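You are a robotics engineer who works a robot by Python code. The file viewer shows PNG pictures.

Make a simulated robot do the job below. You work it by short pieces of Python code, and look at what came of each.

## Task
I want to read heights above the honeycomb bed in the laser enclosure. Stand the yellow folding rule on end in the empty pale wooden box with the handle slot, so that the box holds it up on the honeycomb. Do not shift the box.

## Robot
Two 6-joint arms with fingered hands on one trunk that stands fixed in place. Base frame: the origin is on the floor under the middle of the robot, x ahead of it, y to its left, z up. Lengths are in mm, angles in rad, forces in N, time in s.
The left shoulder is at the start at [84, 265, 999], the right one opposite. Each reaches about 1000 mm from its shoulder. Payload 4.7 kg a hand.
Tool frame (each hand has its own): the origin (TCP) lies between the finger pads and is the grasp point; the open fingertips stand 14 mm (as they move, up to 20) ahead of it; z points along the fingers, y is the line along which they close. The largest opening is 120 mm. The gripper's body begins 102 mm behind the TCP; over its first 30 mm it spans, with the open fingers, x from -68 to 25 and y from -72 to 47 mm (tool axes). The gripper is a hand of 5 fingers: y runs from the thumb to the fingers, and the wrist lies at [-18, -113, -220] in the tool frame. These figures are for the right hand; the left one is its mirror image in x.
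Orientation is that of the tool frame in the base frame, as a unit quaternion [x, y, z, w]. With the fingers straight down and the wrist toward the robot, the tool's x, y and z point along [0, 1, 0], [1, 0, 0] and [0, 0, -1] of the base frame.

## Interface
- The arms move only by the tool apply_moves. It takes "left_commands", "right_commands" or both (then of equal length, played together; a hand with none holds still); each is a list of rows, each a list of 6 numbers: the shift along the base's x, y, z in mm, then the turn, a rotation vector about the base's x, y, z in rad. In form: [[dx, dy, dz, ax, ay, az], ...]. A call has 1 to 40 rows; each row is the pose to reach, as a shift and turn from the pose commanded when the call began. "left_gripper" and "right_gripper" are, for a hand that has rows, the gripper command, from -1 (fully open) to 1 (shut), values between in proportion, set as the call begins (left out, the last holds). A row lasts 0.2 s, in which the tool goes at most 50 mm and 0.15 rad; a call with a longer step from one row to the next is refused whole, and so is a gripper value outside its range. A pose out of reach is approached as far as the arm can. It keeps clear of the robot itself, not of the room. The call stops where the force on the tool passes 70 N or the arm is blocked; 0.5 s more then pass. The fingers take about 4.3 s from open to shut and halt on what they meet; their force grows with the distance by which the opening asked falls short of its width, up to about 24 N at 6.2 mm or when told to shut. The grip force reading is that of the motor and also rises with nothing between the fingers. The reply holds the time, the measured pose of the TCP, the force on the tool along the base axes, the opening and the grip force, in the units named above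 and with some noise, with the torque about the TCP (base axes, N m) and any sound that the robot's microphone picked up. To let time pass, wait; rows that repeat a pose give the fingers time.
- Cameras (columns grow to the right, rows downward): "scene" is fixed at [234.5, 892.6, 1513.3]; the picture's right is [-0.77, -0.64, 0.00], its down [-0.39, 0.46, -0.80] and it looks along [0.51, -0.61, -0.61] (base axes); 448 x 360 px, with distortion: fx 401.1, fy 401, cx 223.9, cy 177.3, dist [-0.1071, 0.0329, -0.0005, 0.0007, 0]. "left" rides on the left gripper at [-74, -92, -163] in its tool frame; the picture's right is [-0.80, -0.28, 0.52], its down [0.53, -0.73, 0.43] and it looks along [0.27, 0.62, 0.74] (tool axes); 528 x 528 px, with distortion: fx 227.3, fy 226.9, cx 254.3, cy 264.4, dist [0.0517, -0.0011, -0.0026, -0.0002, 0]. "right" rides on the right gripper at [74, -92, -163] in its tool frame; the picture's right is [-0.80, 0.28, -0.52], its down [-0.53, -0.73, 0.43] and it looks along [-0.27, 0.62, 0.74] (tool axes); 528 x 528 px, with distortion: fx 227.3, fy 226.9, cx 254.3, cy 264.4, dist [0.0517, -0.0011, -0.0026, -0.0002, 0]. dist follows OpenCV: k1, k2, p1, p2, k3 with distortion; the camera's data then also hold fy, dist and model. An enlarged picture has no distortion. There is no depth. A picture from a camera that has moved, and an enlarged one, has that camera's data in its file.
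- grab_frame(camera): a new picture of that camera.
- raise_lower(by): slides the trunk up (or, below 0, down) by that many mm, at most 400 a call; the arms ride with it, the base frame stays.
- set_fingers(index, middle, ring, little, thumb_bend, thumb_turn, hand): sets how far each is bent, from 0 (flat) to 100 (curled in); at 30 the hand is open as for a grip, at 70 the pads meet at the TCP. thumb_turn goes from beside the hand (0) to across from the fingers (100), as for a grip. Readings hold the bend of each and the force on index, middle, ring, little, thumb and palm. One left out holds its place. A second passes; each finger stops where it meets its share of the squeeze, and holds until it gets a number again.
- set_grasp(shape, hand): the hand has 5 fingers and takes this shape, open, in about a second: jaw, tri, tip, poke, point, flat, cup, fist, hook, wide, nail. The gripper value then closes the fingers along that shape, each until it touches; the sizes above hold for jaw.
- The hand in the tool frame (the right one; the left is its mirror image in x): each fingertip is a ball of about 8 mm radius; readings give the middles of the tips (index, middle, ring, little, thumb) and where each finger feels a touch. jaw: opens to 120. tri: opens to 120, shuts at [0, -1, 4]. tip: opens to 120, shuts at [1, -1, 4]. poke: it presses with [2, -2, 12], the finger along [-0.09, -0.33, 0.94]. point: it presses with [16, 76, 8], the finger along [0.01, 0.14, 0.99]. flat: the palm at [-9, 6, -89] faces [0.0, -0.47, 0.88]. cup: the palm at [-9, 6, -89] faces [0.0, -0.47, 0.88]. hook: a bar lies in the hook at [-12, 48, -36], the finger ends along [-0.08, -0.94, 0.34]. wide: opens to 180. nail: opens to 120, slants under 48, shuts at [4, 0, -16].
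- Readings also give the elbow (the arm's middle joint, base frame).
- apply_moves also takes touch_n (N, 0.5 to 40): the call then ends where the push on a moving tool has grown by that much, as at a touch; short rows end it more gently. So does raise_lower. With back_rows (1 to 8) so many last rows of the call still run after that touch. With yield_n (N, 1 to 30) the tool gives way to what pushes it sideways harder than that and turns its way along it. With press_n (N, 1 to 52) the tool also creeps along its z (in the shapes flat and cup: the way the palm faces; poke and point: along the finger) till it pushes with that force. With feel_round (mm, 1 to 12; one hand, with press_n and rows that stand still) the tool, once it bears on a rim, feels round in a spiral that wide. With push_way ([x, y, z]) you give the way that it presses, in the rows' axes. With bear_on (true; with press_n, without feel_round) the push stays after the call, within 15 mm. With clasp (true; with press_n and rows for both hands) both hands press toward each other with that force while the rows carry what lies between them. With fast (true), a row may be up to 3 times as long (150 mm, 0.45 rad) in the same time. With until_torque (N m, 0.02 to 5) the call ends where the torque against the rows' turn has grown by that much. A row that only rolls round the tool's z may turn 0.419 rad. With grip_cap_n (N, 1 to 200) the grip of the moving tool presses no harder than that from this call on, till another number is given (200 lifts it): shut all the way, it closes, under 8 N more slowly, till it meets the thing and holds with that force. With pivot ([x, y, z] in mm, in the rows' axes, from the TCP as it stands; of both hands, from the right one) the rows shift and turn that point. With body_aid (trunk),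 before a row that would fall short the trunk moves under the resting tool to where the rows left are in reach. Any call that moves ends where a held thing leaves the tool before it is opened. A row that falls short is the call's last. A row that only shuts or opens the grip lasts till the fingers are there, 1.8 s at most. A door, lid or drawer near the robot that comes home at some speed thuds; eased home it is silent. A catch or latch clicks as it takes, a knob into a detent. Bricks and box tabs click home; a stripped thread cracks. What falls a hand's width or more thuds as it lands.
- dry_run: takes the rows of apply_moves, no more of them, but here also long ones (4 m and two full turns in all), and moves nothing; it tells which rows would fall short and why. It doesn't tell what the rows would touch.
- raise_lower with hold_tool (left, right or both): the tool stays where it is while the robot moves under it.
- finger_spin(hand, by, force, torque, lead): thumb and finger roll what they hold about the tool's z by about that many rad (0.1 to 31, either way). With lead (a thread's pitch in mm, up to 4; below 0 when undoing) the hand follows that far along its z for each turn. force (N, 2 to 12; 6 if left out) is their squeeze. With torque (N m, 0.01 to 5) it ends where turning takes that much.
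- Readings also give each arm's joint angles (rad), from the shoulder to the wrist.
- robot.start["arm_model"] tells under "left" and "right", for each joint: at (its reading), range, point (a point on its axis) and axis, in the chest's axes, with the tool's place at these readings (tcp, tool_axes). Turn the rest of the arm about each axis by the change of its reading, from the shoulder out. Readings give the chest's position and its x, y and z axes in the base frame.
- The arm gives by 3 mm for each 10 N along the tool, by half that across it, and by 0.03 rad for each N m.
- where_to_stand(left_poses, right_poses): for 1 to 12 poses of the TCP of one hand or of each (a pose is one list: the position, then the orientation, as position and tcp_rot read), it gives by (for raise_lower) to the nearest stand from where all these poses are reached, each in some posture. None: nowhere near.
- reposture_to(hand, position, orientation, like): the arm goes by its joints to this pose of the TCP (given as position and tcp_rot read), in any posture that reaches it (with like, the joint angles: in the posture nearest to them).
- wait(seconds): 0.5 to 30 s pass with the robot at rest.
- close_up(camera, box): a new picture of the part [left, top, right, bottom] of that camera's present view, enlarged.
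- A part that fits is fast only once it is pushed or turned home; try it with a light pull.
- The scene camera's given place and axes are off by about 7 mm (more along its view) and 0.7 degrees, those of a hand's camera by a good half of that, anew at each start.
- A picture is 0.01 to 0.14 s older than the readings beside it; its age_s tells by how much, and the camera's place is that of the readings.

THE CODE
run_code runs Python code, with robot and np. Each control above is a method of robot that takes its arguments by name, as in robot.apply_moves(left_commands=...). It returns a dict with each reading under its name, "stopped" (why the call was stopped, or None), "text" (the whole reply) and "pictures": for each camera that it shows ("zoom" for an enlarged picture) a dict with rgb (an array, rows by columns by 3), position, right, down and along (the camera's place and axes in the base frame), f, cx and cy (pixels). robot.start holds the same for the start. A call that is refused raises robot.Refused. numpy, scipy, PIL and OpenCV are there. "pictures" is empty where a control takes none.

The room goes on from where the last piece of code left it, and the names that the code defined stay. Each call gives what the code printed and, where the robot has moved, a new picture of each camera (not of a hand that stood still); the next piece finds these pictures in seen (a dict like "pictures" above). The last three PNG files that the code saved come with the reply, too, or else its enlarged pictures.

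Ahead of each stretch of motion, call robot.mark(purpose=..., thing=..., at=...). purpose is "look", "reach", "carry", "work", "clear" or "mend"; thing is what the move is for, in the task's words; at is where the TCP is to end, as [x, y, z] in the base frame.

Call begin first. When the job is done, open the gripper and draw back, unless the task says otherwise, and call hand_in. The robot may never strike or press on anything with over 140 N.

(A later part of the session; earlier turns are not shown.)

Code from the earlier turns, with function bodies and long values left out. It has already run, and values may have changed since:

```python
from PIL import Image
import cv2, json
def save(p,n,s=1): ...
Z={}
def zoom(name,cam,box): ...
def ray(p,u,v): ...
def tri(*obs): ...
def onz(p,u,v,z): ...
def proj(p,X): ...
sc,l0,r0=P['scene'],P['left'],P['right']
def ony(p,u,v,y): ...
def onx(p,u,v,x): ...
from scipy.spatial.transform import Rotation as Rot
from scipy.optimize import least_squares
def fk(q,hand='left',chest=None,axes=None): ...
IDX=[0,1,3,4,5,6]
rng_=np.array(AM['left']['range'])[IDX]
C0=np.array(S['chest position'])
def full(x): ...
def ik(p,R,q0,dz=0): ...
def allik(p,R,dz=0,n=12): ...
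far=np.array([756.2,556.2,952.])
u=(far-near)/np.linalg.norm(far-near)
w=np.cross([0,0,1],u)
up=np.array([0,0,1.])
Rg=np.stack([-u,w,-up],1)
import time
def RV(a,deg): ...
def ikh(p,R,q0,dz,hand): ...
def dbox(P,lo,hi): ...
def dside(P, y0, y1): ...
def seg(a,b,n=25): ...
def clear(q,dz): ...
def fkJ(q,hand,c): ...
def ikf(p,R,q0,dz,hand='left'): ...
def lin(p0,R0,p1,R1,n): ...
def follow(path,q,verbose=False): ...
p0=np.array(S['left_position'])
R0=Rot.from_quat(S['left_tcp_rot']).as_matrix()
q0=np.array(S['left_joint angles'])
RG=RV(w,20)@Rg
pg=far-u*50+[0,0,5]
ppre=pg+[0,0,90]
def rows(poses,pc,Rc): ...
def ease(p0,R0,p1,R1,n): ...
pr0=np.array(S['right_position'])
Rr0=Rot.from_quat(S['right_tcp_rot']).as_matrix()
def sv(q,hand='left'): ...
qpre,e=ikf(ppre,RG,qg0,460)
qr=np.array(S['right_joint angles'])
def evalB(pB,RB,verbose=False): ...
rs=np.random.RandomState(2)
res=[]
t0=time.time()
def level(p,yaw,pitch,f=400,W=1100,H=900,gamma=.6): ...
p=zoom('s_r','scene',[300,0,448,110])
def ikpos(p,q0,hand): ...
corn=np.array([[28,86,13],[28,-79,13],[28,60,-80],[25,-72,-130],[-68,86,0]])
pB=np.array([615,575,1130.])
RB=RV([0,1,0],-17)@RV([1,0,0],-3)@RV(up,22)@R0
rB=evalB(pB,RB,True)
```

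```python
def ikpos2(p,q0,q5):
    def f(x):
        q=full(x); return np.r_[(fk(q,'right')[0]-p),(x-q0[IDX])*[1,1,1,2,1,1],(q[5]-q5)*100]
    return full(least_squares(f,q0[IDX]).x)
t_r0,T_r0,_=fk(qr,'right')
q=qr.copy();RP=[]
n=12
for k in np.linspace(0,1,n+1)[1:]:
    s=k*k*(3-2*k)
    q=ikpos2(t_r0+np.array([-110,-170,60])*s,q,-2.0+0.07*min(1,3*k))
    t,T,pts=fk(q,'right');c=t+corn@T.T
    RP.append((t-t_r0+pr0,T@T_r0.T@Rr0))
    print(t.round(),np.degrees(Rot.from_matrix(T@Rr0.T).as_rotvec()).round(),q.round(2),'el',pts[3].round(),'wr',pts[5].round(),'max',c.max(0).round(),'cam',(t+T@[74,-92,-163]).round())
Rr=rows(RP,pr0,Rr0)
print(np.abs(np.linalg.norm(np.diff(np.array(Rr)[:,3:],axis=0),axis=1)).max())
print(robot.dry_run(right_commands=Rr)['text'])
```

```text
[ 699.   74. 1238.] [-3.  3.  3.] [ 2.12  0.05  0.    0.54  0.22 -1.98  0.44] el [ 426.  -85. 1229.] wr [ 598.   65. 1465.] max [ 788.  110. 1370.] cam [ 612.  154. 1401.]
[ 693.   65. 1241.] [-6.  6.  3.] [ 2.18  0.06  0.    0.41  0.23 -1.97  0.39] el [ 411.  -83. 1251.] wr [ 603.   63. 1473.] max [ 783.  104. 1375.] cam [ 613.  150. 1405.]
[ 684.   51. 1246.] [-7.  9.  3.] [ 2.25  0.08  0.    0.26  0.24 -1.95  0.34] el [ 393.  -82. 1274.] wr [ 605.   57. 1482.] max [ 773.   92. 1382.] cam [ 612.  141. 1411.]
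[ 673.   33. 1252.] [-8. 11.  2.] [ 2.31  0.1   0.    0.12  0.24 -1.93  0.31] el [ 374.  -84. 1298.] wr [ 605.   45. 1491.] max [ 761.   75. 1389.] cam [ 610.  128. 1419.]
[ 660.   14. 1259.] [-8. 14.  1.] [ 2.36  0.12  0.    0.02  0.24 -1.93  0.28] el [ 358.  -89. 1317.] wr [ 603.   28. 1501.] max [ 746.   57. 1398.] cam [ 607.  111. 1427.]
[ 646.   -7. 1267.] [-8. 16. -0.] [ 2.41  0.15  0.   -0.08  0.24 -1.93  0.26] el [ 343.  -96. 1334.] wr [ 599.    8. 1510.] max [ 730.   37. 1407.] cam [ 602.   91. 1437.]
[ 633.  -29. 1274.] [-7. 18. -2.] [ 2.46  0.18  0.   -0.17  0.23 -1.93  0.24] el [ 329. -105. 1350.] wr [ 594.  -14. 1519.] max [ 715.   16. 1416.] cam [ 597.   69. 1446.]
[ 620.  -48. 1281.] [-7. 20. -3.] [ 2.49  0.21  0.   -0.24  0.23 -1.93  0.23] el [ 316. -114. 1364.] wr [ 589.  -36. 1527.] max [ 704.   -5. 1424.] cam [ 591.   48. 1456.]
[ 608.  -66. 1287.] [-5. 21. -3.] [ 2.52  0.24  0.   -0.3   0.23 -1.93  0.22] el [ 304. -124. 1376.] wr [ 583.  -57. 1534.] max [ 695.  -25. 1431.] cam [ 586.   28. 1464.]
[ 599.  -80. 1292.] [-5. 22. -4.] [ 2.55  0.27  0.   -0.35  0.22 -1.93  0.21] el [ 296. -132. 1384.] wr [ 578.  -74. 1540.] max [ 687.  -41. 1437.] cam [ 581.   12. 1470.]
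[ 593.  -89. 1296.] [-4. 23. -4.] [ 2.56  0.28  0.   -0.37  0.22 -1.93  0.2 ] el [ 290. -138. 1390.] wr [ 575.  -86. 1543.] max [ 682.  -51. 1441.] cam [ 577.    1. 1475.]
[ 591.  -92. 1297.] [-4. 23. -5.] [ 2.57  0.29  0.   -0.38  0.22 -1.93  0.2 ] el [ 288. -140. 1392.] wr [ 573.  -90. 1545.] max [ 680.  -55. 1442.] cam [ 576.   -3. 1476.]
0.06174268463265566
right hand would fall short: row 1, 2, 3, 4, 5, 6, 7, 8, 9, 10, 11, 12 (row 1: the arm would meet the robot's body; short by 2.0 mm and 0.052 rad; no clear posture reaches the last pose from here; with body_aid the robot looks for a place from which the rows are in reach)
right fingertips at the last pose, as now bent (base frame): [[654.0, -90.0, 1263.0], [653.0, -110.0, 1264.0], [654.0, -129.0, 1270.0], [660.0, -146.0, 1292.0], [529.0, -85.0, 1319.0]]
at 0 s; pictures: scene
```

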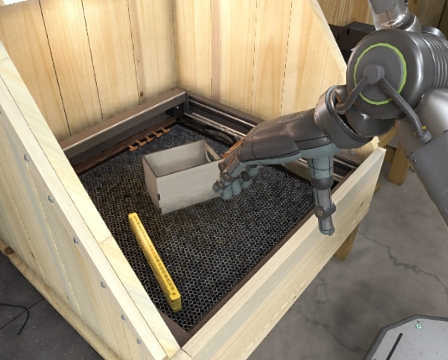

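```python
def cost(x):
    q1=full(x);r=list((x-qr[IDX])*[1,1,1,.7,1,.7])
    for s in [.25,.5,.75,1]:
        t,T,pts=fk(qr+(q1-qr)*s,'right');c=t+corn@T.T
        r+=[max(0,c[:,0].max()-792)/10,max(0,1180-pts[3][2])/10,max(0,pts[5][2]-1500)/10]
    r+=[max(0,c[:,0].max()-680)/10,max(0,c[:,1].max()+40)/10]
    return r
lo=rng_[:,0]+.08;hi=rng_[:,1]-.08;hi[0]=2.03
qr1=full(least_squares(cost,[1.9,.7,1.4,1.0,-1.9,.5],bounds=(lo,hi)).x);print(qr1)
RP=[];n=12
for k in np.linspace(0,1,n+1)[1:]:
    s=k*k*(3-2*k);q=qr+(qr1-qr)*s;q[5]=max(q[5],-2.0)
    t,T,pts=fk(q,'right');c=t+corn@T.T
    RP.append((t-t_r0+pr0,T@T_r0.T@Rr0))
    print(t.round(),np.degrees(Rot.from_matrix(T@Rr0.T).as_rotvec()).round(),round(sv(q,'right'),2),'el',pts[3].round(),'wr',pts[5].round(),'max',c.max(0).round(),'cam',(t+T@[74,-92,-163]).round())
Rr=rows(RP,pr0,Rr0)
print(np.abs(np.linalg.norm(np.diff(np.array(Rr)[:,3:],axis=0),axis=1)).max())
print(robot.dry_run(right_commands=Rr)['text'])
```

```text
[ 1.896  0.619  0.     0.787  1.673 -1.927  0.86 ]
[ 706.   78. 1240.] [ 2. -1.  1.] -0.22 el [ 444.  -95. 1204.] wr [ 590.   52. 1459.] max [ 793.  108. 1370.] cam [ 611.  146. 1404.]
[ 705.   72. 1243.] [5. 1. 2.] -0.22 el [ 449. -107. 1207.] wr [ 597.   31. 1463.] max [ 794.  104. 1376.] cam [ 614.  128. 1414.]
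[ 703.   62. 1250.] [10.  4.  4.] -0.22 el [ 455. -127. 1209.] wr [ 607.   -1. 1470.] max [ 793.   99. 1386.] cam [ 618.  101. 1428.]
[ 698.   49. 1260.] [16.  7.  7.] -0.23 el [ 461. -153. 1212.] wr [ 618.  -41. 1478.] max [ 790.   90. 1399.] cam [ 622.   64. 1446.]
[ 691.   32. 1276.] [23. 10. 10.] -0.23 el [ 467. -182. 1215.] wr [ 628.  -88. 1484.] max [ 784.   80. 1414.] cam [ 624.   21. 1466.]
[ 680.   11. 1296.] [30. 13. 14.] -0.23 el [ 471. -213. 1216.] wr [ 634. -137. 1490.] max [ 773.   65. 1430.] cam [ 624.  -27. 1486.]
[ 665.  -13. 1319.] [37. 15. 17.] -0.23 el [ 473. -244. 1217.] wr [ 638. -187. 1495.] max [ 757.   46. 1445.] cam [ 621.  -78. 1504.]
[ 647.  -40. 1342.] [43. 18. 21.] -0.23 el [ 473. -274. 1217.] wr [ 638. -233. 1497.] max [ 738.   24. 1460.] cam [ 615. -128. 1520.]
[ 628.  -66. 1363.] [48. 20. 24.] -0.23 el [ 472. -300. 1217.] wr [ 635. -274. 1499.] max [ 717.    1. 1471.] cam [ 607. -172. 1532.]
[ 611.  -89. 1380.] [53. 22. 27.] -0.23 el [ 469. -321. 1216.] wr [ 632. -306. 1500.] max [ 699.  -20. 1480.] cam [ 600. -208. 1541.]
[ 600. -105. 1391.] [55. 23. 29.] -0.23 el [ 467. -334. 1215.] wr [ 629. -327. 1500.] max [ 685.  -34. 1486.] cam [ 594. -233. 1547.]
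[ 595. -112. 1395.] [56. 23. 30.] -0.23 el [ 466. -339. 1215.] wr [ 627. -334. 1500.] max [ 680.  -40. 1488.] cam [ 592. -241. 1548.]
0.14876414879628969
every row is in reach
right fingertips at the last pose, as now bent (base frame): [[648.0, -64.0, 1390.0], [652.0, -72.0, 1372.0], [660.0, -84.0, 1357.0], [675.0, -108.0, 1353.0], [540.0, -148.0, 1397.0]]
at 0 s; pictures: scene
```

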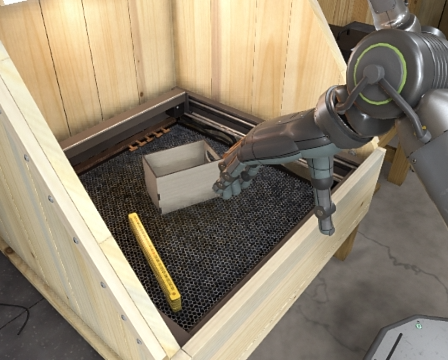

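```python
RP=[];n=14
for k in np.linspace(0,1,n+1)[1:]:
    s=k*k*(3-2*k);q=qr+(qr1-qr)*s;q[5]=max(q[5],-2.0)
    t,T,pts=fk(q,'right');RP.append((t-t_r0+pr0,T@T_r0.T@Rr0))
robot.mark(purpose='clear',thing='laser enclosure side wall',at=[float(x) for x in RP[-1][0]])
r=robot.apply_moves(right_commands=rows(RP,pr0,Rr0))
print(r['text'])
p=robot.grab_frame(camera='right')['pictures']['right'];r1=p
print(p['along'],p['position'])
Image.fromarray(level(p,60,-30,f=350,gamma=.9)).save('rl.png')
```

```text
t: 4.0
left_position: [427.5, 533.0, 1167.2]
left_tcp_rot: [0.707, 0.708, -0.002, 0.0]
left_force: [-0.2, 0.2, -1.0]
left_wrist_torque: [0.04, 0.0, -0.04]
left_finger_gap: 119.5
left_gripper_force: 0.1
left_shape: jaw
left_bend: [30.0, 30.0, 30.0, 30.0, 30.0, 97.0]
left_finger forces: [0.0, 0.1, 0.1, 0.0, 0.0, 0.0]
left_fingertips: [[-6.9, 67.9, 4.3], [12.0, 67.9, 4.6], [32.6, 68.9, 0.8], [51.5, 67.3, -22.1], [-0.4, -69.0, 3.0]]
left_joint angles: [0.693, 2.072, 0.0, 1.766, 2.007, -1.51, 0.367]
left_elbow: [55.1, 639.0, 1204.5]
right_position: [596.1, -108.1, 1389.6]
right_tcp_rot: [0.413, 0.763, 0.191, -0.458]
right_force: [0.4, 0.4, -0.5]
right_wrist_torque: [0.04, 0.03, -0.04]
right_finger_gap: 119.7
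right_gripper_force: 0.0
right_shape: jaw
right_bend: [30.0, 30.0, 30.0, 30.0, 30.0, 97.0]
right_finger forces: [0.1, 0.1, 0.1, 0.0, 0.0, 0.0]
right_fingertips: [[7.0, 67.6, 3.4], [-12.5, 68.4, 5.5], [-32.6, 68.8, 0.4], [-51.1, 66.5, -22.3], [0.2, -69.1, 2.7]]
right_joint angles: [1.888, 0.62, 0.0, 0.806, 1.677, -1.925, 0.864]
right_elbow: [465.1, -337.4, 1214.0]
right joints allow a turn about the tool's z of: [0.175, -1.396]
trunk travel left (down, up): [-471.0, 469.0]
chest position: [4.3, 1.4, 994.1]
chest axes: [[1.0, 0.0, -0.0035], [0.0, 1.0, -0.0014], [0.0035, 0.0014, 1.0]]
[ 0.164  0.737 -0.656] [ 594.  -237.  1544.8]
at 4 s; pictures: scene, right, rl.png
```

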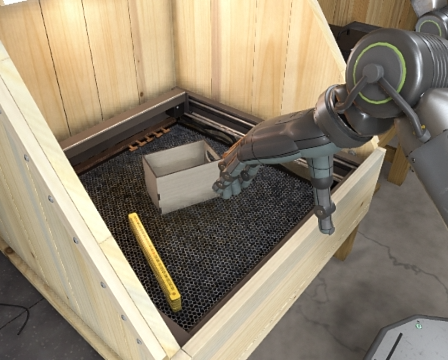

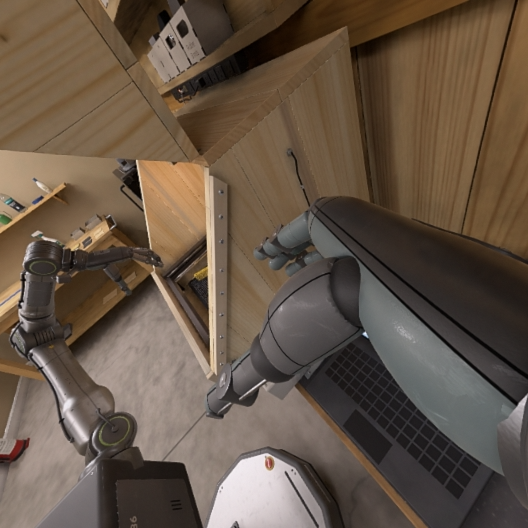

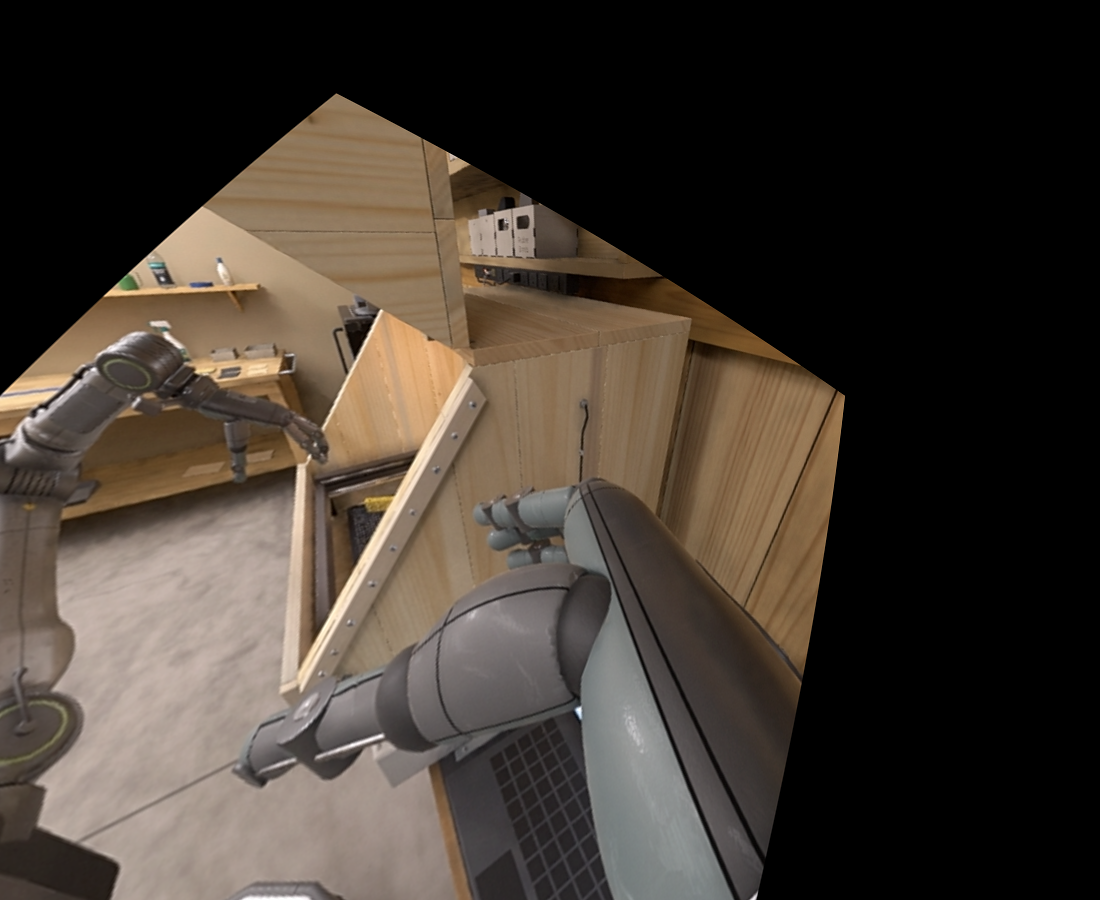

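```python
print('lid',ony(r1,192,163,132),ony(r1,78,0,132),'roof back',ony(r1,348,28,132),'lid left',ony(r1,0,151,752))
qB=rB[0]
robot.mark(purpose='reach',thing='yellow folding rule',at=[float(x) for x in pB])
r=robot.reposture_to(hand='left',position=[float(x) for x in pB],orientation=[float(x) for x in Rot.from_matrix(RB).as_quat()],like=[float(x) for x in qB])
def show(r):
    print('stopped',r['stopped'])
    print('\n'.join(l for l in r['text'].split('\n') if not l.startswith('right_')))
show(r)
l1=robot.grab_frame(camera='left')['pictures']['left'];s1=robot.grab_frame(camera='scene')['pictures']['scene'];rd1=r
```

```text
lid [ 691.125  132.    1450.985] [ 689.829  132.    1619.09 ] roof back [1050.294  132.    1449.104] lid left [ 428.414  752.    1606.599]
stopped None
t: 8.0
left_position: [614.8, 574.1, 1130.8]
left_tcp_rot: [0.557, 0.817, 0.059, 0.138]
left_force: [-0.1, 0.5, 0.0]
left_wrist_torque: [-0.03, 0.02, 0.0]
left_finger_gap: 119.9
left_gripper_force: 0.0
left_shape: jaw
left_bend: [30.0, 30.0, 30.0, 30.0, 30.0, 97.0]
left_finger forces: [0.1, 0.0, 0.0, 0.0, 0.1, 0.0]
left_fingertips: [[-6.9, 67.9, 4.3], [12.0, 67.9, 4.6], [32.6, 68.9, 0.8], [51.5, 67.3, -22.1], [-0.4, -69.0, 3.0]]
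left_joint angles: [-0.044, 2.428, 0.0, 1.627, 2.075, -0.616, 0.649]
left_elbow: [112.0, 546.8, 1316.0]
trunk travel left (down, up): [-471.0, 469.0]
chest position: [4.7, 1.3, 994.1]
chest axes: [[1.0, 0.0, -0.0039], [0.0, 1.0, -0.0013], [0.0039, 0.0013, 1.0]]
at 8 s; pictures: scene, left
```

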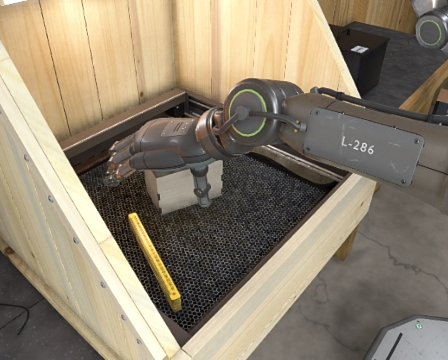

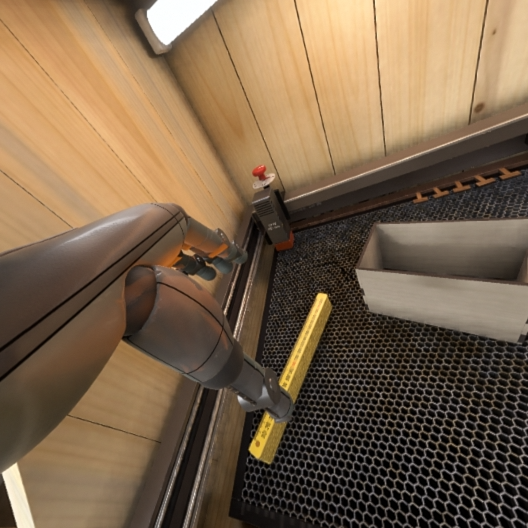

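```python
qU=np.array(r['left_joint angles'])
print([(q,round(sv(q),2)) for q in allik(pB,RB,0,25)])
q=qU.copy();qd=qB.copy();QU={};QD={}
for dz in range(0,461,20):
    q,e=ikf(pB,RB,q,dz);qd,e2=ikf(pB,RB,qd,dz);QU[dz]=q;QD[dz]=qd
    if dz%40==0:
        dev=[fk(q+(qd-q)*.5,chest=C0+[0,0,dz])[0]-pB]
        print(dz,q.round(2),round(e,3),round(sv(q),2),fk(q,chest=C0+[0,0,dz])[2][3].round(),np.round(dev))
for dz in [-200,-100,0,100,200,300,460]:
  for ph in [-20,0,20]:
    for s_ in [50,120]:
      for q in allik(far-u*s_+[0,0,5],RV(w,ph)@Rg,dz,5):
        if q[1]>1.5: print('up',dz,ph,s_,q,clear(q,dz))
print(robot.dry_run(left_commands=rows([(ppre,RG),(pg,RG)],pB,RB))['text'])
print(robot.where_to_stand(left_poses=[[float(x) for x in np.r_[pg,Rot.from_matrix(RG).as_quat()]]])['text'])
```

```text
[(array([ 1.01 ,  1.398,  0.   ,  1.69 ,  1.121, -1.756,  0.687]), np.float64(0.26)), (array([-0.063,  2.434,  0.   ,  1.621, -1.058,  0.604, -2.497]), np.float64(0.18)), (array([-0.063,  2.435,  0.   ,  1.621,  2.085, -0.604,  0.644]), np.float64(-0.18)), (array([ 1.01 ,  1.398,  0.   ,  1.689, -2.02 ,  1.755, -2.454]), np.float64(-0.26))]
0 [-0.06  2.43  0.    1.62  2.08 -0.6   0.64] 0.0 -0.18 [ 116.  545. 1317.] [[-54.  61. -15.]]
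40 [-0.08  2.38  0.    1.7   1.91 -0.56  0.79] 0.0 -0.17 [ 117.  562. 1341.] [[-41.  48.  -6.]]
80 [-0.11  2.34  0.    1.78  1.73 -0.52  0.94] 0.0 -0.16 [ 121.  576. 1366.] [[-30.  40.  -0.]]
120 [-0.16  2.3   0.    1.83  1.54 -0.48  1.1 ] 0.0 -0.16 [ 128.  586. 1394.] [[-23.  36.   5.]]
160 [-0.24  2.29  0.    1.88  1.34 -0.42  1.3 ] 0.0 -0.15 [ 139.  590. 1426.] [[-18.  38.  10.]]
200 [-0.34  2.31  0.    1.91  1.06 -0.36  1.59] 0.0 -0.13 [ 155.  588. 1463.] [[-14.  48.  20.]]
240 [-0.47  2.35  0.    1.93  0.66 -0.32  2.  ] 0.0 -0.11 [ 179.  580. 1502.] [[-10.  66.  37.]]
280 [-0.61  2.41  0.    1.94  0.2  -0.33  2.5 ] 0.0 -0.13 [ 211.  568. 1540.] [[-8. 91. 61.]]
320 [-0.76  2.48  0.    1.93 -0.15 -0.4   2.9 ] 0.0 -0.17 [ 248.  553. 1572.] [[-14. 118.  84.]]
360 [-0.9   2.56  0.    1.91 -0.35 -0.5   3.  ] 0.16 -0.23 [ 287.  537. 1596.] [[-29. 151. 102.]]
400 [-1.04  2.57  0.    1.89 -0.45 -0.6   3.  ] 0.291 -0.27 [ 304.  544. 1607.] [[-58. 188. 105.]]
440 [-1.15  2.57  0.    1.85 -0.49 -0.7   3.  ] 0.397 -0.3 [ 313.  552. 1622.] [[-90. 225. 112.]]
left hand would fall short: row 1, 2 (row 1: joint 2 at its end (1 is at the shoulder); short by 109.0 mm and 0.89 rad; the last pose is in reach with the trunk moved by 250.0 mm; with body_aid the robot looks for a place from which the rows are in reach)
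left fingertips at the last pose, as now bent (base frame): [[740.0, 636.0, 951.0], [723.0, 643.0, 957.0], [707.0, 651.0, 968.0], [698.0, 652.0, 995.0], [683.0, 511.0, 954.0]]
by: 300.0
at 8 s; pictures: scene
```

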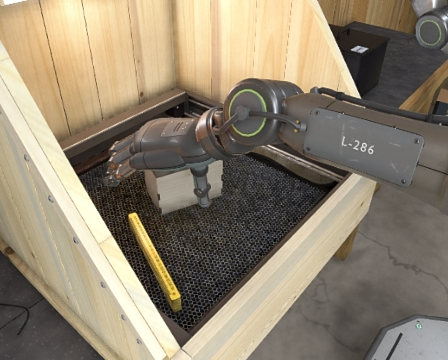

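```python
HP=np.array([[-15,78,10],[60,78,-15],[40,80,5],[-20,86,-30],[68,80,-40],[0,-79,8],[68,40,-100],[-25,40,-100],[-74,-92,-163]],float)
def handclear(t,T):
    Pn=t+HP@T.T
    bl=(Pn-[753,411,0])@np.stack([u,w,up],1)
    return min((733-Pn[:,1]).min(),dbox(bl,[-46,-76,900],[46,76,1035]).min(),dbox(Pn,[433,690,900],[1035,733,1035]).min(),dbox(Pn,[415,130,700],[470,752,1063]).min())
def evalC(pC,RC,d0,verbose=False):
    q=qpre.copy();ms=9;mc=999;mm=9
    path=[(p,R,460) for p,R in lin(ppre,RG,pC,RC,4)]+[(pC,RC,d) for d in np.linspace(460,d0,7)[1:]]
    for p,R,dz in path:
        q,e=ikf(p,R,q,dz)
        if e>5e-3: return None
        ms=min(ms,sv(q));mc=min(mc,clear(q,dz).min())
    qu=QU[d0].copy()
    for p,R in lin(pB,RB,pC,RC,4): qu,eu=ikf(p,R,qu,d0)
    hc=999
    for s in np.linspace(0,1,9):
        qq=QU[d0]+(q-QU[d0])*s;t,T,pts=fk(qq,chest=C0+[0,0,d0]);hc=min(hc,handclear(t,T));mc=min(mc,clear(qq,d0).min())
        if verbose: print('J',t.round(),round(handclear(t,T)),clear(qq,d0),pts[3].round())
    return q,round(ms,2),mc,round(hc),round(eu,3),round(q[5],2)
rs=np.random.RandomState(3);res=[];t0=time.time()
while time.time()-t0<35:
    pC=np.array([rs.uniform(620,730),rs.uniform(520,590),rs.uniform(1090,1135)])
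    yaw=rs.uniform(22,60);pit=rs.uniform(-25,0);rol=rs.uniform(-12,15);d0=int(rs.choice([100,140,180,220]))
    RC=RV([0,1,0],pit)@RV([1,0,0],rol)@RV(up,yaw)@R0
    r_=evalC(pC,RC,d0)
    if r_ is None: continue
    L=np.linalg.norm(pC-pB)+np.linalg.norm(ppre-pC); An=Rot.from_matrix(RC@RB.T).magnitude()+Rot.from_matrix(RG@RC.T).magnitude()
    res.append((round(float(L/300+An),2),pC.round(),round(yaw),round(pit),round(rol),d0)+tuple(float(x) for x in r_[1:]))
print(len(res),handclear(pB,RB))
for r_ in sorted([r for r in res if r[7]>85 and r[8]>30 and r[9]>.02],key=lambda r:-r[10])[:15]: print(r_)
print(evalC(pB,RB,140,True))
```

```text
1397 62.8859844770916
J [ 615.  575. 1130.] 63 [355. 221. 132.] [ 133.  589. 1409.]
J [ 606.  591. 1136.] 47 [354. 220. 118.] [ 115.  612. 1382.]
J [ 600.  602. 1139.] 35 [352. 219. 107.] [ 105.  634. 1352.]
J [ 596.  609. 1139.] 28 [350. 217. 100.] [ 100.  652. 1319.]
J [ 595.  612. 1137.] 25 [348. 216.  97.] [ 103.  666. 1285.]
J [ 597.  609. 1135.] 27 [344. 214.  99.] [ 113.  677. 1250.]
J [ 601.  602. 1132.] 34 [324. 214. 106.] [ 129.  683. 1217.]
J [ 607.  591. 1130.] 46 [290. 216. 117.] [ 152.  685. 1186.]
J [ 615.  575. 1130.] 63 [254. 198. 132.] [ 180.  682. 1158.]
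(array([ 0.524,  1.54 ,  0.   ,  1.901,  1.153, -1.338,  0.898]), np.float64(0.2), np.float64(97.0), 25, np.float64(0.0), np.float64(-1.34))
at 8 s; pictures: none, as the robot has not moved
```

```python
print('only-down');
for r_ in sorted([r for r in res if r[9]>.02],key=lambda r:-min(r[7]-60,r[8]))[:8]: print(r_)
print('mild wrist')
for r_ in sorted([r for r in res if r[7]>85 and r[10]>-1.45],key=lambda r:-r[8])[:12]: print(r_)
import inspect
print(robot.reposture_to.__doc__)
```

```text
only-down
(1.71, array([ 632.,  532., 1098.]), 29, -23, 7, 140, 0.27, 96.0, 30.0, 0.05, -1.71)
(1.65, array([ 621.,  527., 1116.]), 34, -18, 3, 100, 0.27, 82.0, 23.0, 0.037, -1.91)
(1.66, array([ 622.,  528., 1115.]), 37, -19, 1, 140, 0.27, 97.0, 21.0, 0.03, -1.84)
(1.84, array([ 622.,  531., 1133.]), 44, -25, 3, 140, 0.26, 97.0, 21.0, 0.056, -1.91)
(1.79, array([ 623.,  525., 1105.]), 44, -22, 2, 140, 0.27, 86.0, 20.0, 0.099, -1.91)
(1.71, array([ 673.,  538., 1099.]), 23, -24, 5, 140, 0.32, 79.0, 20.0, 0.098, -1.55)
(1.65, array([ 635.,  526., 1093.]), 35, -19, 3, 140, 0.29, 79.0, 18.0, 0.114, -1.82)
(1.63, array([ 628.,  528., 1105.]), 36, -16, -2, 140, 0.29, 90.0, 15.0, 0.042, -1.82)
mild wrist
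(1.69, array([ 622.,  554., 1134.]), 28, -25, -3, 100, 0.19, 107.0, 40.0, 0.0, -1.4)
(1.7, array([ 626.,  540., 1129.]), 25, -17, -10, 140, 0.24, 99.0, 28.0, 0.001, -1.42)
(1.65, array([ 633.,  548., 1094.]), 28, -24, 0, 180, 0.26, 101.0, 27.0, 0.0, -1.37)
(1.62, array([ 621.,  545., 1126.]), 24, -18, -7, 180, 0.23, 99.0, 26.0, 0.0, -1.31)
(1.61, array([ 626.,  587., 1115.]), 28, -24, 4, 140, 0.21, 100.0, 25.0, 0.0, -1.36)
(1.56, array([ 633.,  575., 1091.]), 27, -21, -4, 100, 0.22, 95.0, 24.0, 0.0, -1.35)
(1.74, array([ 661.,  532., 1113.]), 24, -22, -8, 140, 0.29, 95.0, 24.0, 0.001, -1.4)
(1.62, array([ 650.,  565., 1112.]), 26, -25, 1, 140, 0.26, 97.0, 24.0, 0.0, -1.4)
(1.75, array([ 655.,  525., 1114.]), 27, -23, -7, 180, 0.29, 93.0, 20.0, 0.0, -1.4)
(1.71, array([ 643.,  581., 1105.]), 32, -25, -10, 140, 0.23, 89.0, 18.0, 0.0, -1.18)
(1.9, array([ 628.,  521., 1125.]), 36, -24, -11, 220, 0.26, 91.0, 16.0, 0.0, -1.34)
(1.66, array([ 656.,  545., 1101.]), 25, -19, -10, 140, 0.29, 87.0, 16.0, 0.0, -1.39)
None
at 8 s; pictures: none, as the robot has not moved
```

```python
rs=np.random.RandomState(4);res=[];t0=time.time()
while time.time()-t0<40:
    pC=np.array([rs.uniform(590,660),rs.uniform(500,560),rs.uniform(1075,1135)])
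    yaw=rs.uniform(20,40);pit=rs.uniform(-35,-15);rol=rs.uniform(-10,12);d0=int(rs.choice([60,80,100,120,140]))
    RC=RV([0,1,0],pit)@RV([1,0,0],rol)@RV(up,yaw)@R0
    r_=evalC(pC,RC,d0)
    if r_ is None: continue
    L=np.linalg.norm(pC-pB)+np.linalg.norm(ppre-pC); An=Rot.from_matrix(RC@RB.T).magnitude()+Rot.from_matrix(RG@RC.T).magnitude()
    res.append((round(float(L/300+An),2),pC.round(),round(yaw),round(pit),round(rol),d0)+tuple(float(x) for x in r_[1:]))
for r_ in sorted([r for r in res if r[9]>.015 and r[7]>88 and r[8]>33],key=lambda r:-r[10])[:20]: print(r_)
```

```text
(2.16, array([ 638.,  501., 1086.]), 22, -35, 6, 140, 0.26, 91.0, 49.0, 0.052, -1.48)
(1.92, array([ 654.,  503., 1085.]), 31, -27, -6, 140, 0.29, 94.0, 36.0, 0.027, -1.5)
(2.05, array([ 649.,  513., 1123.]), 32, -34, 2, 140, 0.27, 99.0, 40.0, 0.019, -1.56)
(1.84, array([ 622.,  541., 1076.]), 31, -28, 9, 140, 0.25, 95.0, 35.0, 0.019, -1.64)
(1.8, array([ 634.,  508., 1090.]), 25, -23, 3, 140, 0.27, 97.0, 38.0, 0.043, -1.64)
(1.92, array([ 646.,  526., 1131.]), 22, -27, 11, 140, 0.28, 95.0, 35.0, 0.063, -1.66)
(2.09, array([ 619.,  507., 1113.]), 28, -33, 9, 140, 0.24, 94.0, 47.0, 0.028, -1.68)
(2.07, array([ 617.,  503., 1101.]), 27, -31, 9, 120, 0.24, 93.0, 42.0, 0.033, -1.71)
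(1.98, array([ 620.,  521., 1097.]), 39, -32, 5, 140, 0.25, 96.0, 38.0, 0.046, -1.73)
(2.1, array([ 620.,  501., 1109.]), 27, -32, 10, 120, 0.24, 93.0, 43.0, 0.049, -1.73)
(1.78, array([ 621.,  517., 1096.]), 26, -22, 8, 140, 0.26, 97.0, 37.0, 0.041, -1.74)
(1.76, array([ 614.,  504., 1085.]), 31, -18, -1, 140, 0.26, 99.0, 35.0, 0.024, -1.76)
(1.92, array([ 621.,  519., 1096.]), 34, -29, 9, 140, 0.25, 89.0, 37.0, 0.095, -1.77)
(1.92, array([ 629.,  506., 1130.]), 33, -27, 2, 120, 0.26, 99.0, 39.0, 0.017, -1.77)
(1.93, array([ 625.,  502., 1127.]), 30, -26, 5, 120, 0.26, 95.0, 42.0, 0.034, -1.79)
(1.88, array([ 609.,  502., 1088.]), 27, -22, 7, 120, 0.25, 94.0, 38.0, 0.035, -1.8)
(1.76, array([ 614.,  516., 1097.]), 29, -21, 6, 120, 0.25, 96.0, 38.0, 0.025, -1.82)
(2.02, array([ 615.,  505., 1132.]), 26, -28, 10, 120, 0.24, 96.0, 43.0, 0.033, -1.82)
(2.0, array([ 613.,  512., 1115.]), 33, -30, 9, 120, 0.24, 95.0, 42.0, 0.042, -1.82)
(2.1, array([ 602.,  514., 1083.]), 39, -32, 7, 100, 0.22, 91.0, 34.0, 0.016, -1.83)
at 8 s; pictures: none, as the robot has not moved
```

```python
pC=np.array([640,513,1100.]);RC=RV([0,1,0],-28)@RV([1,0,0],5)@RV(up,28)@R0
rC=evalC(pC,RC,140,True);print(rC)
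robot.mark(purpose='reach',thing='yellow folding rule',at=[float(x) for x in pB])
r=robot.raise_lower(by=140,hold_tool='left');show(r);print(r['right_position'],r['right_force'])
```

```text
J [ 615.  575. 1130.] 63 [355. 221. 132.] [ 133.  589. 1409.]
J [ 599.  591. 1119.] 47 [353. 217. 118.] [ 113.  622. 1368.]
J [ 591.  600. 1107.] 39 [351. 214. 111.] [ 103.  650. 1321.]
J [ 590.  602. 1096.] 38 [349. 207. 111.] [ 105.  671. 1270.]
J [ 595.  597. 1087.] 44 [336. 193. 118.] [ 117.  684. 1218.]
J [ 604.  585. 1083.] 56 [294. 175. 131.] [ 140.  688. 1168.]
J [ 616.  567. 1084.] 74 [248. 153. 151.] [ 173.  684. 1121.]
J [ 629.  543. 1090.] 98 [203. 125. 163.] [ 213.  669. 1079.]
J [ 640.  513. 1100.] 105 [157.  92. 169.] [ 258.  645. 1046.]
(array([ 0.595,  1.205,  0.   ,  2.166,  0.614, -1.642,  1.076]), np.float64(0.27), np.float64(92.0), 38, np.float64(0.064), np.float64(-1.64))
stopped None
t: 10.9
left_position: [614.7, 575.0, 1130.1]
left_tcp_rot: [0.557, 0.817, 0.059, 0.138]
left_force: [0.3, -0.1, -0.6]
left_wrist_torque: [-0.05, 0.0, -0.03]
left_finger_gap: 119.9
left_gripper_force: 0.0
left_shape: jaw
left_bend: [30.0, 30.0, 30.0, 30.0, 30.0, 97.0]
left_finger forces: [0.0, 0.0, 0.0, 0.1, 0.1, 0.1]
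left_fingertips: [[-6.9, 67.9, 4.3], [12.0, 67.9, 4.6], [32.6, 68.9, 0.8], [51.5, 67.3, -22.1], [-0.4, -69.0, 3.0]]
left_joint angles: [-0.166, 2.278, 0.0, 1.869, 1.445, -0.476, 1.185]
left_elbow: [124.5, 592.7, 1404.2]
trunk travel left (down, up): [-611.0, 329.0]
chest position: [3.4, 0.6, 1134.1]
chest axes: [[1.0, 0.0, -0.004], [0.0, 1.0, -0.0014], [0.004, 0.0014, 1.0]]
[597.0, -108.9, 1530.3] [0.6, 0.2, 0.0]
at 11 s; pictures: scene, right
```

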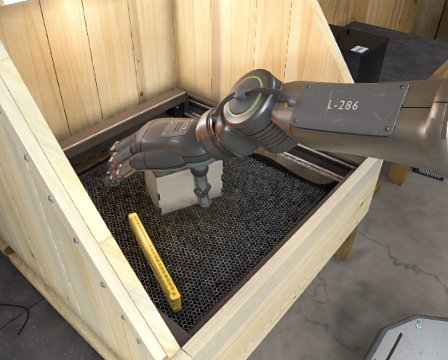

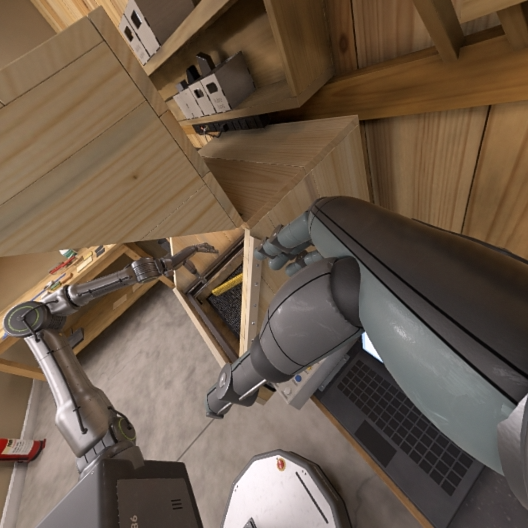

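```python
qn=np.array(r['left_joint angles'])
print(ik(pC,RC,qn,140))
print(robot.dry_run(left_commands=rows([(pC,RC)],pB,RB))['text'])
for pc_,y,pi_,ro in [([640,505,1095],30,-28,7),([635,500,1090],30,-28,7),([630,500,1095],32,-28,7)]:
    pc_=np.array(pc_,float);Rc_=RV([0,1,0],pi_)@RV([1,0,0],ro)@RV(up,y)@R0
    print(evalC(pc_,Rc_,140),ik(pc_,Rc_,qn,140)[1])
    print(robot.dry_run(left_commands=rows([(pc_,Rc_)],pB,RB))['text'].split('\n')[0])
```

```text
(array([-0.401,  2.566,  0.   ,  2.111,  0.406, -0.64 ,  2.537]), np.float64(0.02616418622287742))
left hand would fall short: row 1 (row 1: joint 2 at its end (1 is at the shoulder); short by 9.0 mm and 0.035 rad; another posture of the arm reaches the last pose; with body_aid the robot looks for a place from which the rows are in reach)
left fingertips at the last pose, as now bent (base frame): [[697.0, 539.0, 1128.0], [688.0, 557.0, 1124.0], [678.0, 574.0, 1126.0], [658.0, 587.0, 1142.0], [589.0, 481.0, 1066.0]]
(array([ 0.625,  1.122,  0.   ,  2.194,  0.518, -1.749,  1.05 ]), np.float64(0.28), np.float64(70.0), 35, np.float64(0.173), np.float64(-1.75)) 0.06844923226727676
left hand would fall short: row 1 (row 1: joint 2 at its end (1 is at the shoulder); short by 21.0 mm and 0.07 rad; another posture of the arm reaches the last pose; with body_aid the robot looks for a place from which the rows are in reach)
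(array([ 0.616,  1.115,  0.   ,  2.218,  0.51 , -1.763,  1.06 ]), np.float64(0.27), np.float64(69.0), 38, np.float64(0.181), np.float64(-1.76)) 0.07038327115621672
left hand would fall short: row 1 (row 1: joint 2 at its end (1 is at the shoulder); short by 22.0 mm and 0.07 rad; another posture of the arm reaches the last pose; with body_aid the robot looks for a place from which the rows are in reach)
(array([ 0.63 ,  1.117,  0.   ,  2.23 ,  0.509, -1.804,  1.09 ]), np.float64(0.27), np.float64(71.0), 38, np.float64(0.177), np.float64(-1.8)) 0.06790340244981288
left hand would fall short: row 1 (row 1: joint 2 at its end (1 is at the shoulder); short by 22.0 mm and 0.07 rad; another posture of the arm reaches the last pose; with body_aid the robot looks for a place from which the rows are in reach)
at 11 s; pictures: scene
```

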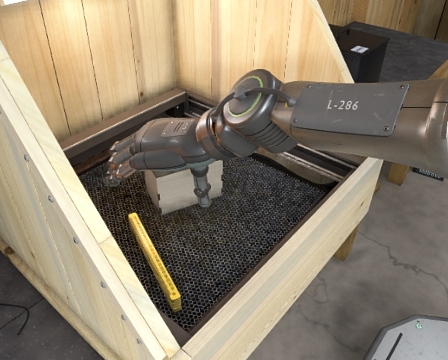

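```python
pC=np.array([639,510,1100.]);RC=RV([0,1,0],-28)@RV([1,0,0],5.3)@RV(up,28.5)@R0
rC=evalC(pC,RC,140);print(rC)
robot.mark(purpose='reach',thing='yellow folding rule',at=[float(x) for x in pC])
try:
    r=robot.reposture_to(hand='left',position=[float(x) for x in pC],orientation=[float(x) for x in Rot.from_matrix(RC).as_quat()],like=[float(x) for x in rC[0]])
    show(r)
except robot.Refused as e: print('refused',e)
```

```text
(array([ 0.604,  1.189,  0.   ,  2.176,  0.598, -1.67 ,  1.076]), np.float64(0.27), np.float64(88.0), 38, np.float64(0.085), np.float64(-1.67))
refused it found no way there; nothing moved
at 11 s; pictures: scene
```

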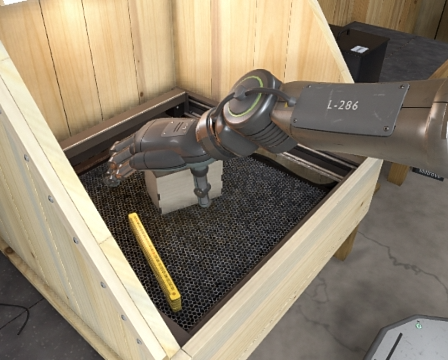

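```python
QU[140]=qn.copy()
rs=np.random.RandomState(5);res=[];t0=time.time()
while time.time()-t0<50:
    pC=np.array([rs.uniform(540,720),rs.uniform(420,570),rs.uniform(1100,1260)])
    yaw=rs.uniform(10,55);pit=rs.uniform(-50,-10);rol=rs.uniform(-20,15);d0=140
    RC=RV([0,1,0],pit)@RV([1,0,0],rol)@RV(up,yaw)@R0
    r_=evalC(pC,RC,d0)
    if r_ is None or r_[1]<.12: continue
    L=np.linalg.norm(pC-pB)+np.linalg.norm(ppre-pC); An=Rot.from_matrix(RC@RB.T).magnitude()+Rot.from_matrix(RG@RC.T).magnitude()
    res.append((round(float(L/300+An),2),pC.round(),round(yaw),round(pit),round(rol),d0)+tuple(float(x) for x in r_[1:]))
print('only down')
for r_ in sorted([r for r in res if r[9]>.05],key=lambda r:-min(r[7]-60,r[8]))[:10]: print(r_)
print('any')
for r_ in sorted([r for r in res if r[7]>150 and r[8]>=55],key=lambda r:r[0])[:12]: print(r_)
```

```text
only down
(2.8, array([ 669.,  547., 1176.]), 19, -45, -19, 140, 0.13, 113.0, 60.0, 0.378, -0.47)
(2.68, array([ 678.,  548., 1150.]), 14, -42, -19, 140, 0.13, 112.0, 54.0, 0.876, -0.54)
(2.94, array([ 684.,  545., 1187.]), 24, -49, -20, 140, 0.15, 109.0, 53.0, 0.505, -0.58)
(2.57, array([ 686.,  556., 1139.]), 17, -43, -15, 140, 0.14, 109.0, 49.0, 0.582, -0.6)
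(2.46, array([ 666.,  536., 1122.]), 23, -43, -16, 140, 0.19, 107.0, 56.0, 0.236, -0.66)
(3.1, array([ 684.,  543., 1208.]), 11, -45, -17, 140, 0.13, 107.0, 57.0, 0.836, -0.59)
(2.86, array([ 684.,  509., 1165.]), 20, -47, -14, 140, 0.23, 106.0, 59.0, 0.287, -0.77)
(2.49, array([ 672.,  522., 1105.]), 16, -38, -18, 140, 0.17, 106.0, 56.0, 0.603, -0.68)
(2.77, array([ 685.,  554., 1194.]), 11, -40, -11, 140, 0.2, 106.0, 48.0, 0.332, -0.77)
(2.41, array([ 671.,  508., 1141.]), 13, -32, -11, 140, 0.27, 106.0, 53.0, 0.068, -1.03)
any
at 11 s; pictures: none, as the robot has not moved
```

```python
def evalD(pC,RC,d0=140,verbose=False):
    q=QD[d0].copy()
    for p,R in lin(pB,RB,pC,RC,3):
        q,e=ikf(p,R,q,d0)
        if e>5e-3: return None
    if sv(q)<.15: return None
    qq=q.copy();ms=9
    for dz in np.linspace(d0,460,7):
        qq,e=ikf(pC,RC,qq,dz);ms=min(ms,sv(qq))
        if e>5e-3: return None
    qu=qn.copy()
    for p,R in lin(pB,RB,pC,RC,3): qu,eu=ikf(p,R,qu,d0)
    hc=999;mc=999
    for s in np.linspace(0,1,9):
        qq=qn+(q-qn)*s;t,T,pts=fk(qq,chest=C0+[0,0,d0]);hc=min(hc,handclear(t,T));mc=min(mc,clear(qq,d0)[:2].min())
        if verbose: print('J',t.round(),round(handclear(t,T)),clear(qq,d0),pts[3].round())
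    return q,round(ms,2),mc,round(hc),round(eu,3),round(qu[1],2),round(q[5],2)
rs=np.random.RandomState(6);res=[];t0=time.time()
while time.time()-t0<45:
    pC=np.array([rs.uniform(560,690),rs.uniform(470,575),rs.uniform(1100,1200)])
    yaw=rs.uniform(10,45);pit=rs.uniform(-35,-10);rol=rs.uniform(-20,8)
    RC=RV([0,1,0],pit)@RV([1,0,0],rol)@RV(up,yaw)@R0
    r_=evalD(pC,RC)
    if r_ is None or r_[1]<.15: continue
    L=np.linalg.norm(pC-pB)+np.linalg.norm(ppre-pC); An=Rot.from_matrix(RC@RB.T).magnitude()+Rot.from_matrix(RG@RC.T).magnitude()
    res.append((round(float(L/300+An),2),pC.round(),round(yaw),round(pit),round(rol))+tuple(float(x) for x in r_[1:]))
for r_ in sorted([r for r in res if r[6]>160 and r[7]>=50],key=lambda r:r[0])[:12]: print(r_)
print('only down')
for r_ in sorted([r for r in res if r[8]>.04 and r[9]>2.56],key=lambda r:-min(r[6]-70,r[7]))[:8]: print(r_)
```

```text
(1.67, array([ 607.,  551., 1111.]), 21, -22, 0, 0.16, 192.0, 52.0, 0.0, 2.25, -1.24)
(1.71, array([ 596.,  529., 1112.]), 24, -19, -4, 0.17, 196.0, 53.0, 0.0, 2.27, -1.33)
(1.78, array([ 609.,  550., 1131.]), 19, -22, 7, 0.19, 187.0, 50.0, 0.0, 2.33, -1.4)
(1.8, array([ 622.,  538., 1119.]), 26, -27, -4, 0.18, 180.0, 53.0, 0.0, 2.29, -1.23)
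(1.81, array([ 577.,  546., 1145.]), 28, -19, 4, 0.15, 220.0, 52.0, 0.0, 2.26, -1.53)
(1.81, array([ 577.,  520., 1130.]), 22, -13, -1, 0.19, 199.0, 51.0, 0.0, 2.34, -1.58)
(1.82, array([ 608.,  548., 1143.]), 16, -21, 2, 0.17, 211.0, 52.0, 0.0, 2.26, -1.29)
(1.82, array([ 625.,  556., 1103.]), 22, -30, 0, 0.16, 169.0, 54.0, 0.0, 2.24, -1.06)
(1.84, array([ 615.,  542., 1109.]), 17, -20, -9, 0.16, 196.0, 52.0, 0.0, 2.21, -1.05)
(1.84, array([ 612.,  537., 1108.]), 15, -21, -4, 0.17, 191.0, 56.0, 0.0, 2.25, -1.13)
(1.85, array([ 586.,  520., 1137.]), 29, -21, -2, 0.17, 205.0, 55.0, 0.0, 2.3, -1.5)
(1.86, array([ 614.,  527., 1102.]), 33, -27, -5, 0.2, 165.0, 51.0, 0.001, 2.35, -1.37)
only down
(2.1, array([ 606.,  504., 1121.]), 40, -31, 5, 0.23, 104.0, 44.0, 0.051, 2.57, -1.86)
(1.99, array([ 605.,  494., 1131.]), 40, -23, -1, 0.25, 104.0, 41.0, 0.041, 2.57, -1.93)
(2.0, array([ 606.,  480., 1111.]), 35, -23, -2, 0.25, 103.0, 45.0, 0.046, 2.57, -1.85)
(1.88, array([ 594.,  489., 1103.]), 35, -14, -3, 0.26, 102.0, 38.0, 0.042, 2.57, -1.94)
(2.1, array([ 674.,  496., 1106.]), 19, -21, -14, 0.33, 102.0, 32.0, 0.993, 2.57, -1.36)
(2.13, array([ 601.,  475., 1108.]), 42, -24, -5, 0.24, 102.0, 45.0, 0.05, 2.57, -1.89)
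(2.34, array([ 624.,  518., 1192.]), 39, -34, 8, 0.24, 102.0, 39.0, 0.045, 2.57, -1.87)
(1.9, array([ 598.,  484., 1135.]), 30, -16, 0, 0.26, 101.0, 41.0, 0.045, 2.57, -1.94)
at 11 s; pictures: none, as the robot has not moved
```

```python
pC=np.array([605,538,1116.]);RC=RV([0,1,0],-23)@RV([1,0,0],0)@RV(up,22)@R0
rC=evalD(pC,RC,140,True);print(rC)
robot.mark(purpose='reach',thing='yellow folding rule',at=[float(x) for x in pC])
try:
    r=robot.reposture_to(hand='left',position=[float(x) for x in pC],orientation=[float(x) for x in Rot.from_matrix(RC).as_quat()],like=[float(x) for x in rC[0]])
    show(r)
except robot.Refused as e: print('refused',e)
```

```text
J [ 612.  573. 1134.] 65 [355. 225. 134.] [ 127.  593. 1405.]
J [ 601.  579. 1130.] 59 [353. 226. 128.] [ 113.  615. 1379.]
J [ 594.  582. 1125.] 55 [352. 227. 126.] [ 105.  635. 1350.]
J [ 590.  582. 1120.] 56 [350. 229. 126.] [ 101.  652. 1318.]
J [ 588.  579. 1116.] 56 [348. 227. 130.] [ 103.  666. 1286.]
J [ 590.  573. 1113.] 57 [346. 221. 137.] [ 111.  676. 1253.]
J [ 593.  564. 1112.] 60 [331. 214. 146.] [ 123.  683. 1220.]
J [ 599.  552. 1113.] 65 [302. 205. 159.] [ 141.  686. 1189.]
J [ 605.  538. 1116.] 73 [270. 192. 173.] [ 163.  685. 1159.]
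(array([ 0.432,  1.569,  0.   ,  2.102,  0.984, -1.282,  1.119]), np.float64(0.17), np.float64(192.0), 55, np.float64(0.0), np.float64(2.27), np.float64(-1.28))
stopped None
t: 13.9
left_position: [605.2, 538.7, 1116.0]
left_tcp_rot: [0.546, 0.814, 0.11, 0.164]
left_force: [-0.2, 0.1, -0.2]
left_wrist_torque: [0.02, 0.0, 0.03]
left_finger_gap: 119.9
left_gripper_force: 0.1
left_shape: jaw
left_bend: [30.0, 30.0, 30.0, 30.0, 30.0, 97.0]
left_finger forces: [0.0, 0.0, 0.1, 0.1, 0.0, 0.0]
left_fingertips: [[-6.9, 67.9, 4.3], [12.0, 67.9, 4.6], [32.6, 68.9, 0.8], [51.5, 67.3, -22.1], [-0.4, -69.0, 3.0]]
left_joint angles: [0.429, 1.587, 0.0, 2.114, 0.99, -1.281, 1.138]
left_elbow: [160.8, 684.0, 1164.6]
trunk travel left (down, up): [-611.0, 329.0]
chest position: [4.8, 1.3, 1133.7]
chest axes: [[1.0, 0.0, -0.0042], [0.0, 1.0, -0.0016], [0.0042, 0.0016, 1.0]]
at 14 s; pictures: scene, left
```

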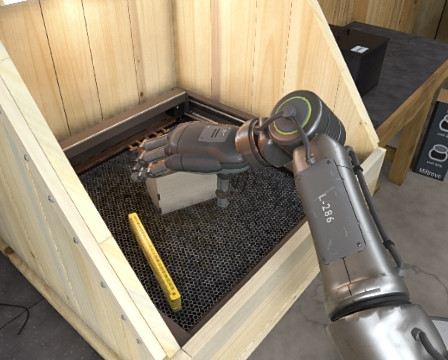

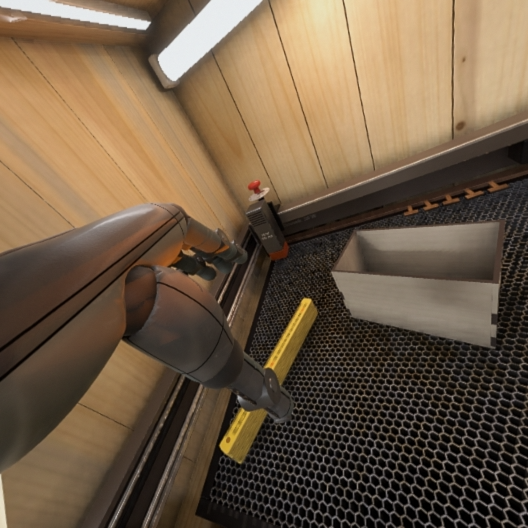

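```python
l2=seen['left']
def zoom(name,cam,box):
    p=robot.close_up(camera=cam,box=[int(x) for x in box])['pictures']['zoom']; Z[name]=p; save(p,name+'.png'); return p
zoom('l2_box','left',[325,190,515,380]);zoom('l2_rule','left',[185,290,365,470])
robot.mark(purpose='reach',thing='yellow folding rule',at=[float(x) for x in pC])
r=robot.raise_lower(by=320,hold_tool='left');show(r);print(r['right_position'],r['right_force'])
```

```text
stopped None
t: 19.3
left_position: [604.8, 538.7, 1115.6]
left_tcp_rot: [0.546, 0.814, 0.111, 0.165]
left_force: [-0.1, 0.6, -0.1]
left_wrist_torque: [-0.03, 0.01, -0.02]
left_finger_gap: 119.9
left_gripper_force: 0.0
left_shape: jaw
left_bend: [30.0, 30.0, 30.0, 30.0, 30.0, 97.0]
left_finger forces: [0.1, 0.0, 0.0, 0.1, 0.0, 0.1]
left_fingertips: [[-6.9, 67.9, 4.3], [12.0, 67.9, 4.6], [32.6, 68.9, 0.8], [51.5, 67.3, -22.1], [-0.4, -69.0, 3.0]]
left_joint angles: [0.016, 0.93, 0.0, 2.049, 0.335, -1.054, 0.927]
left_elbow: [107.9, 608.2, 1200.4]
trunk travel left (down, up): [-931.0, 9.0]
chest position: [5.8, 2.2, 1454.6]
chest axes: [[1.0, 0.0, -0.0039], [0.0, 1.0, -0.0013], [0.0039, 0.0013, 1.0]]
[598.0, -108.4, 1849.7] [-0.2, -0.3, 0.6]
at 19 s; pictures: scene, right, l2_box.png, l2_rule.png
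```

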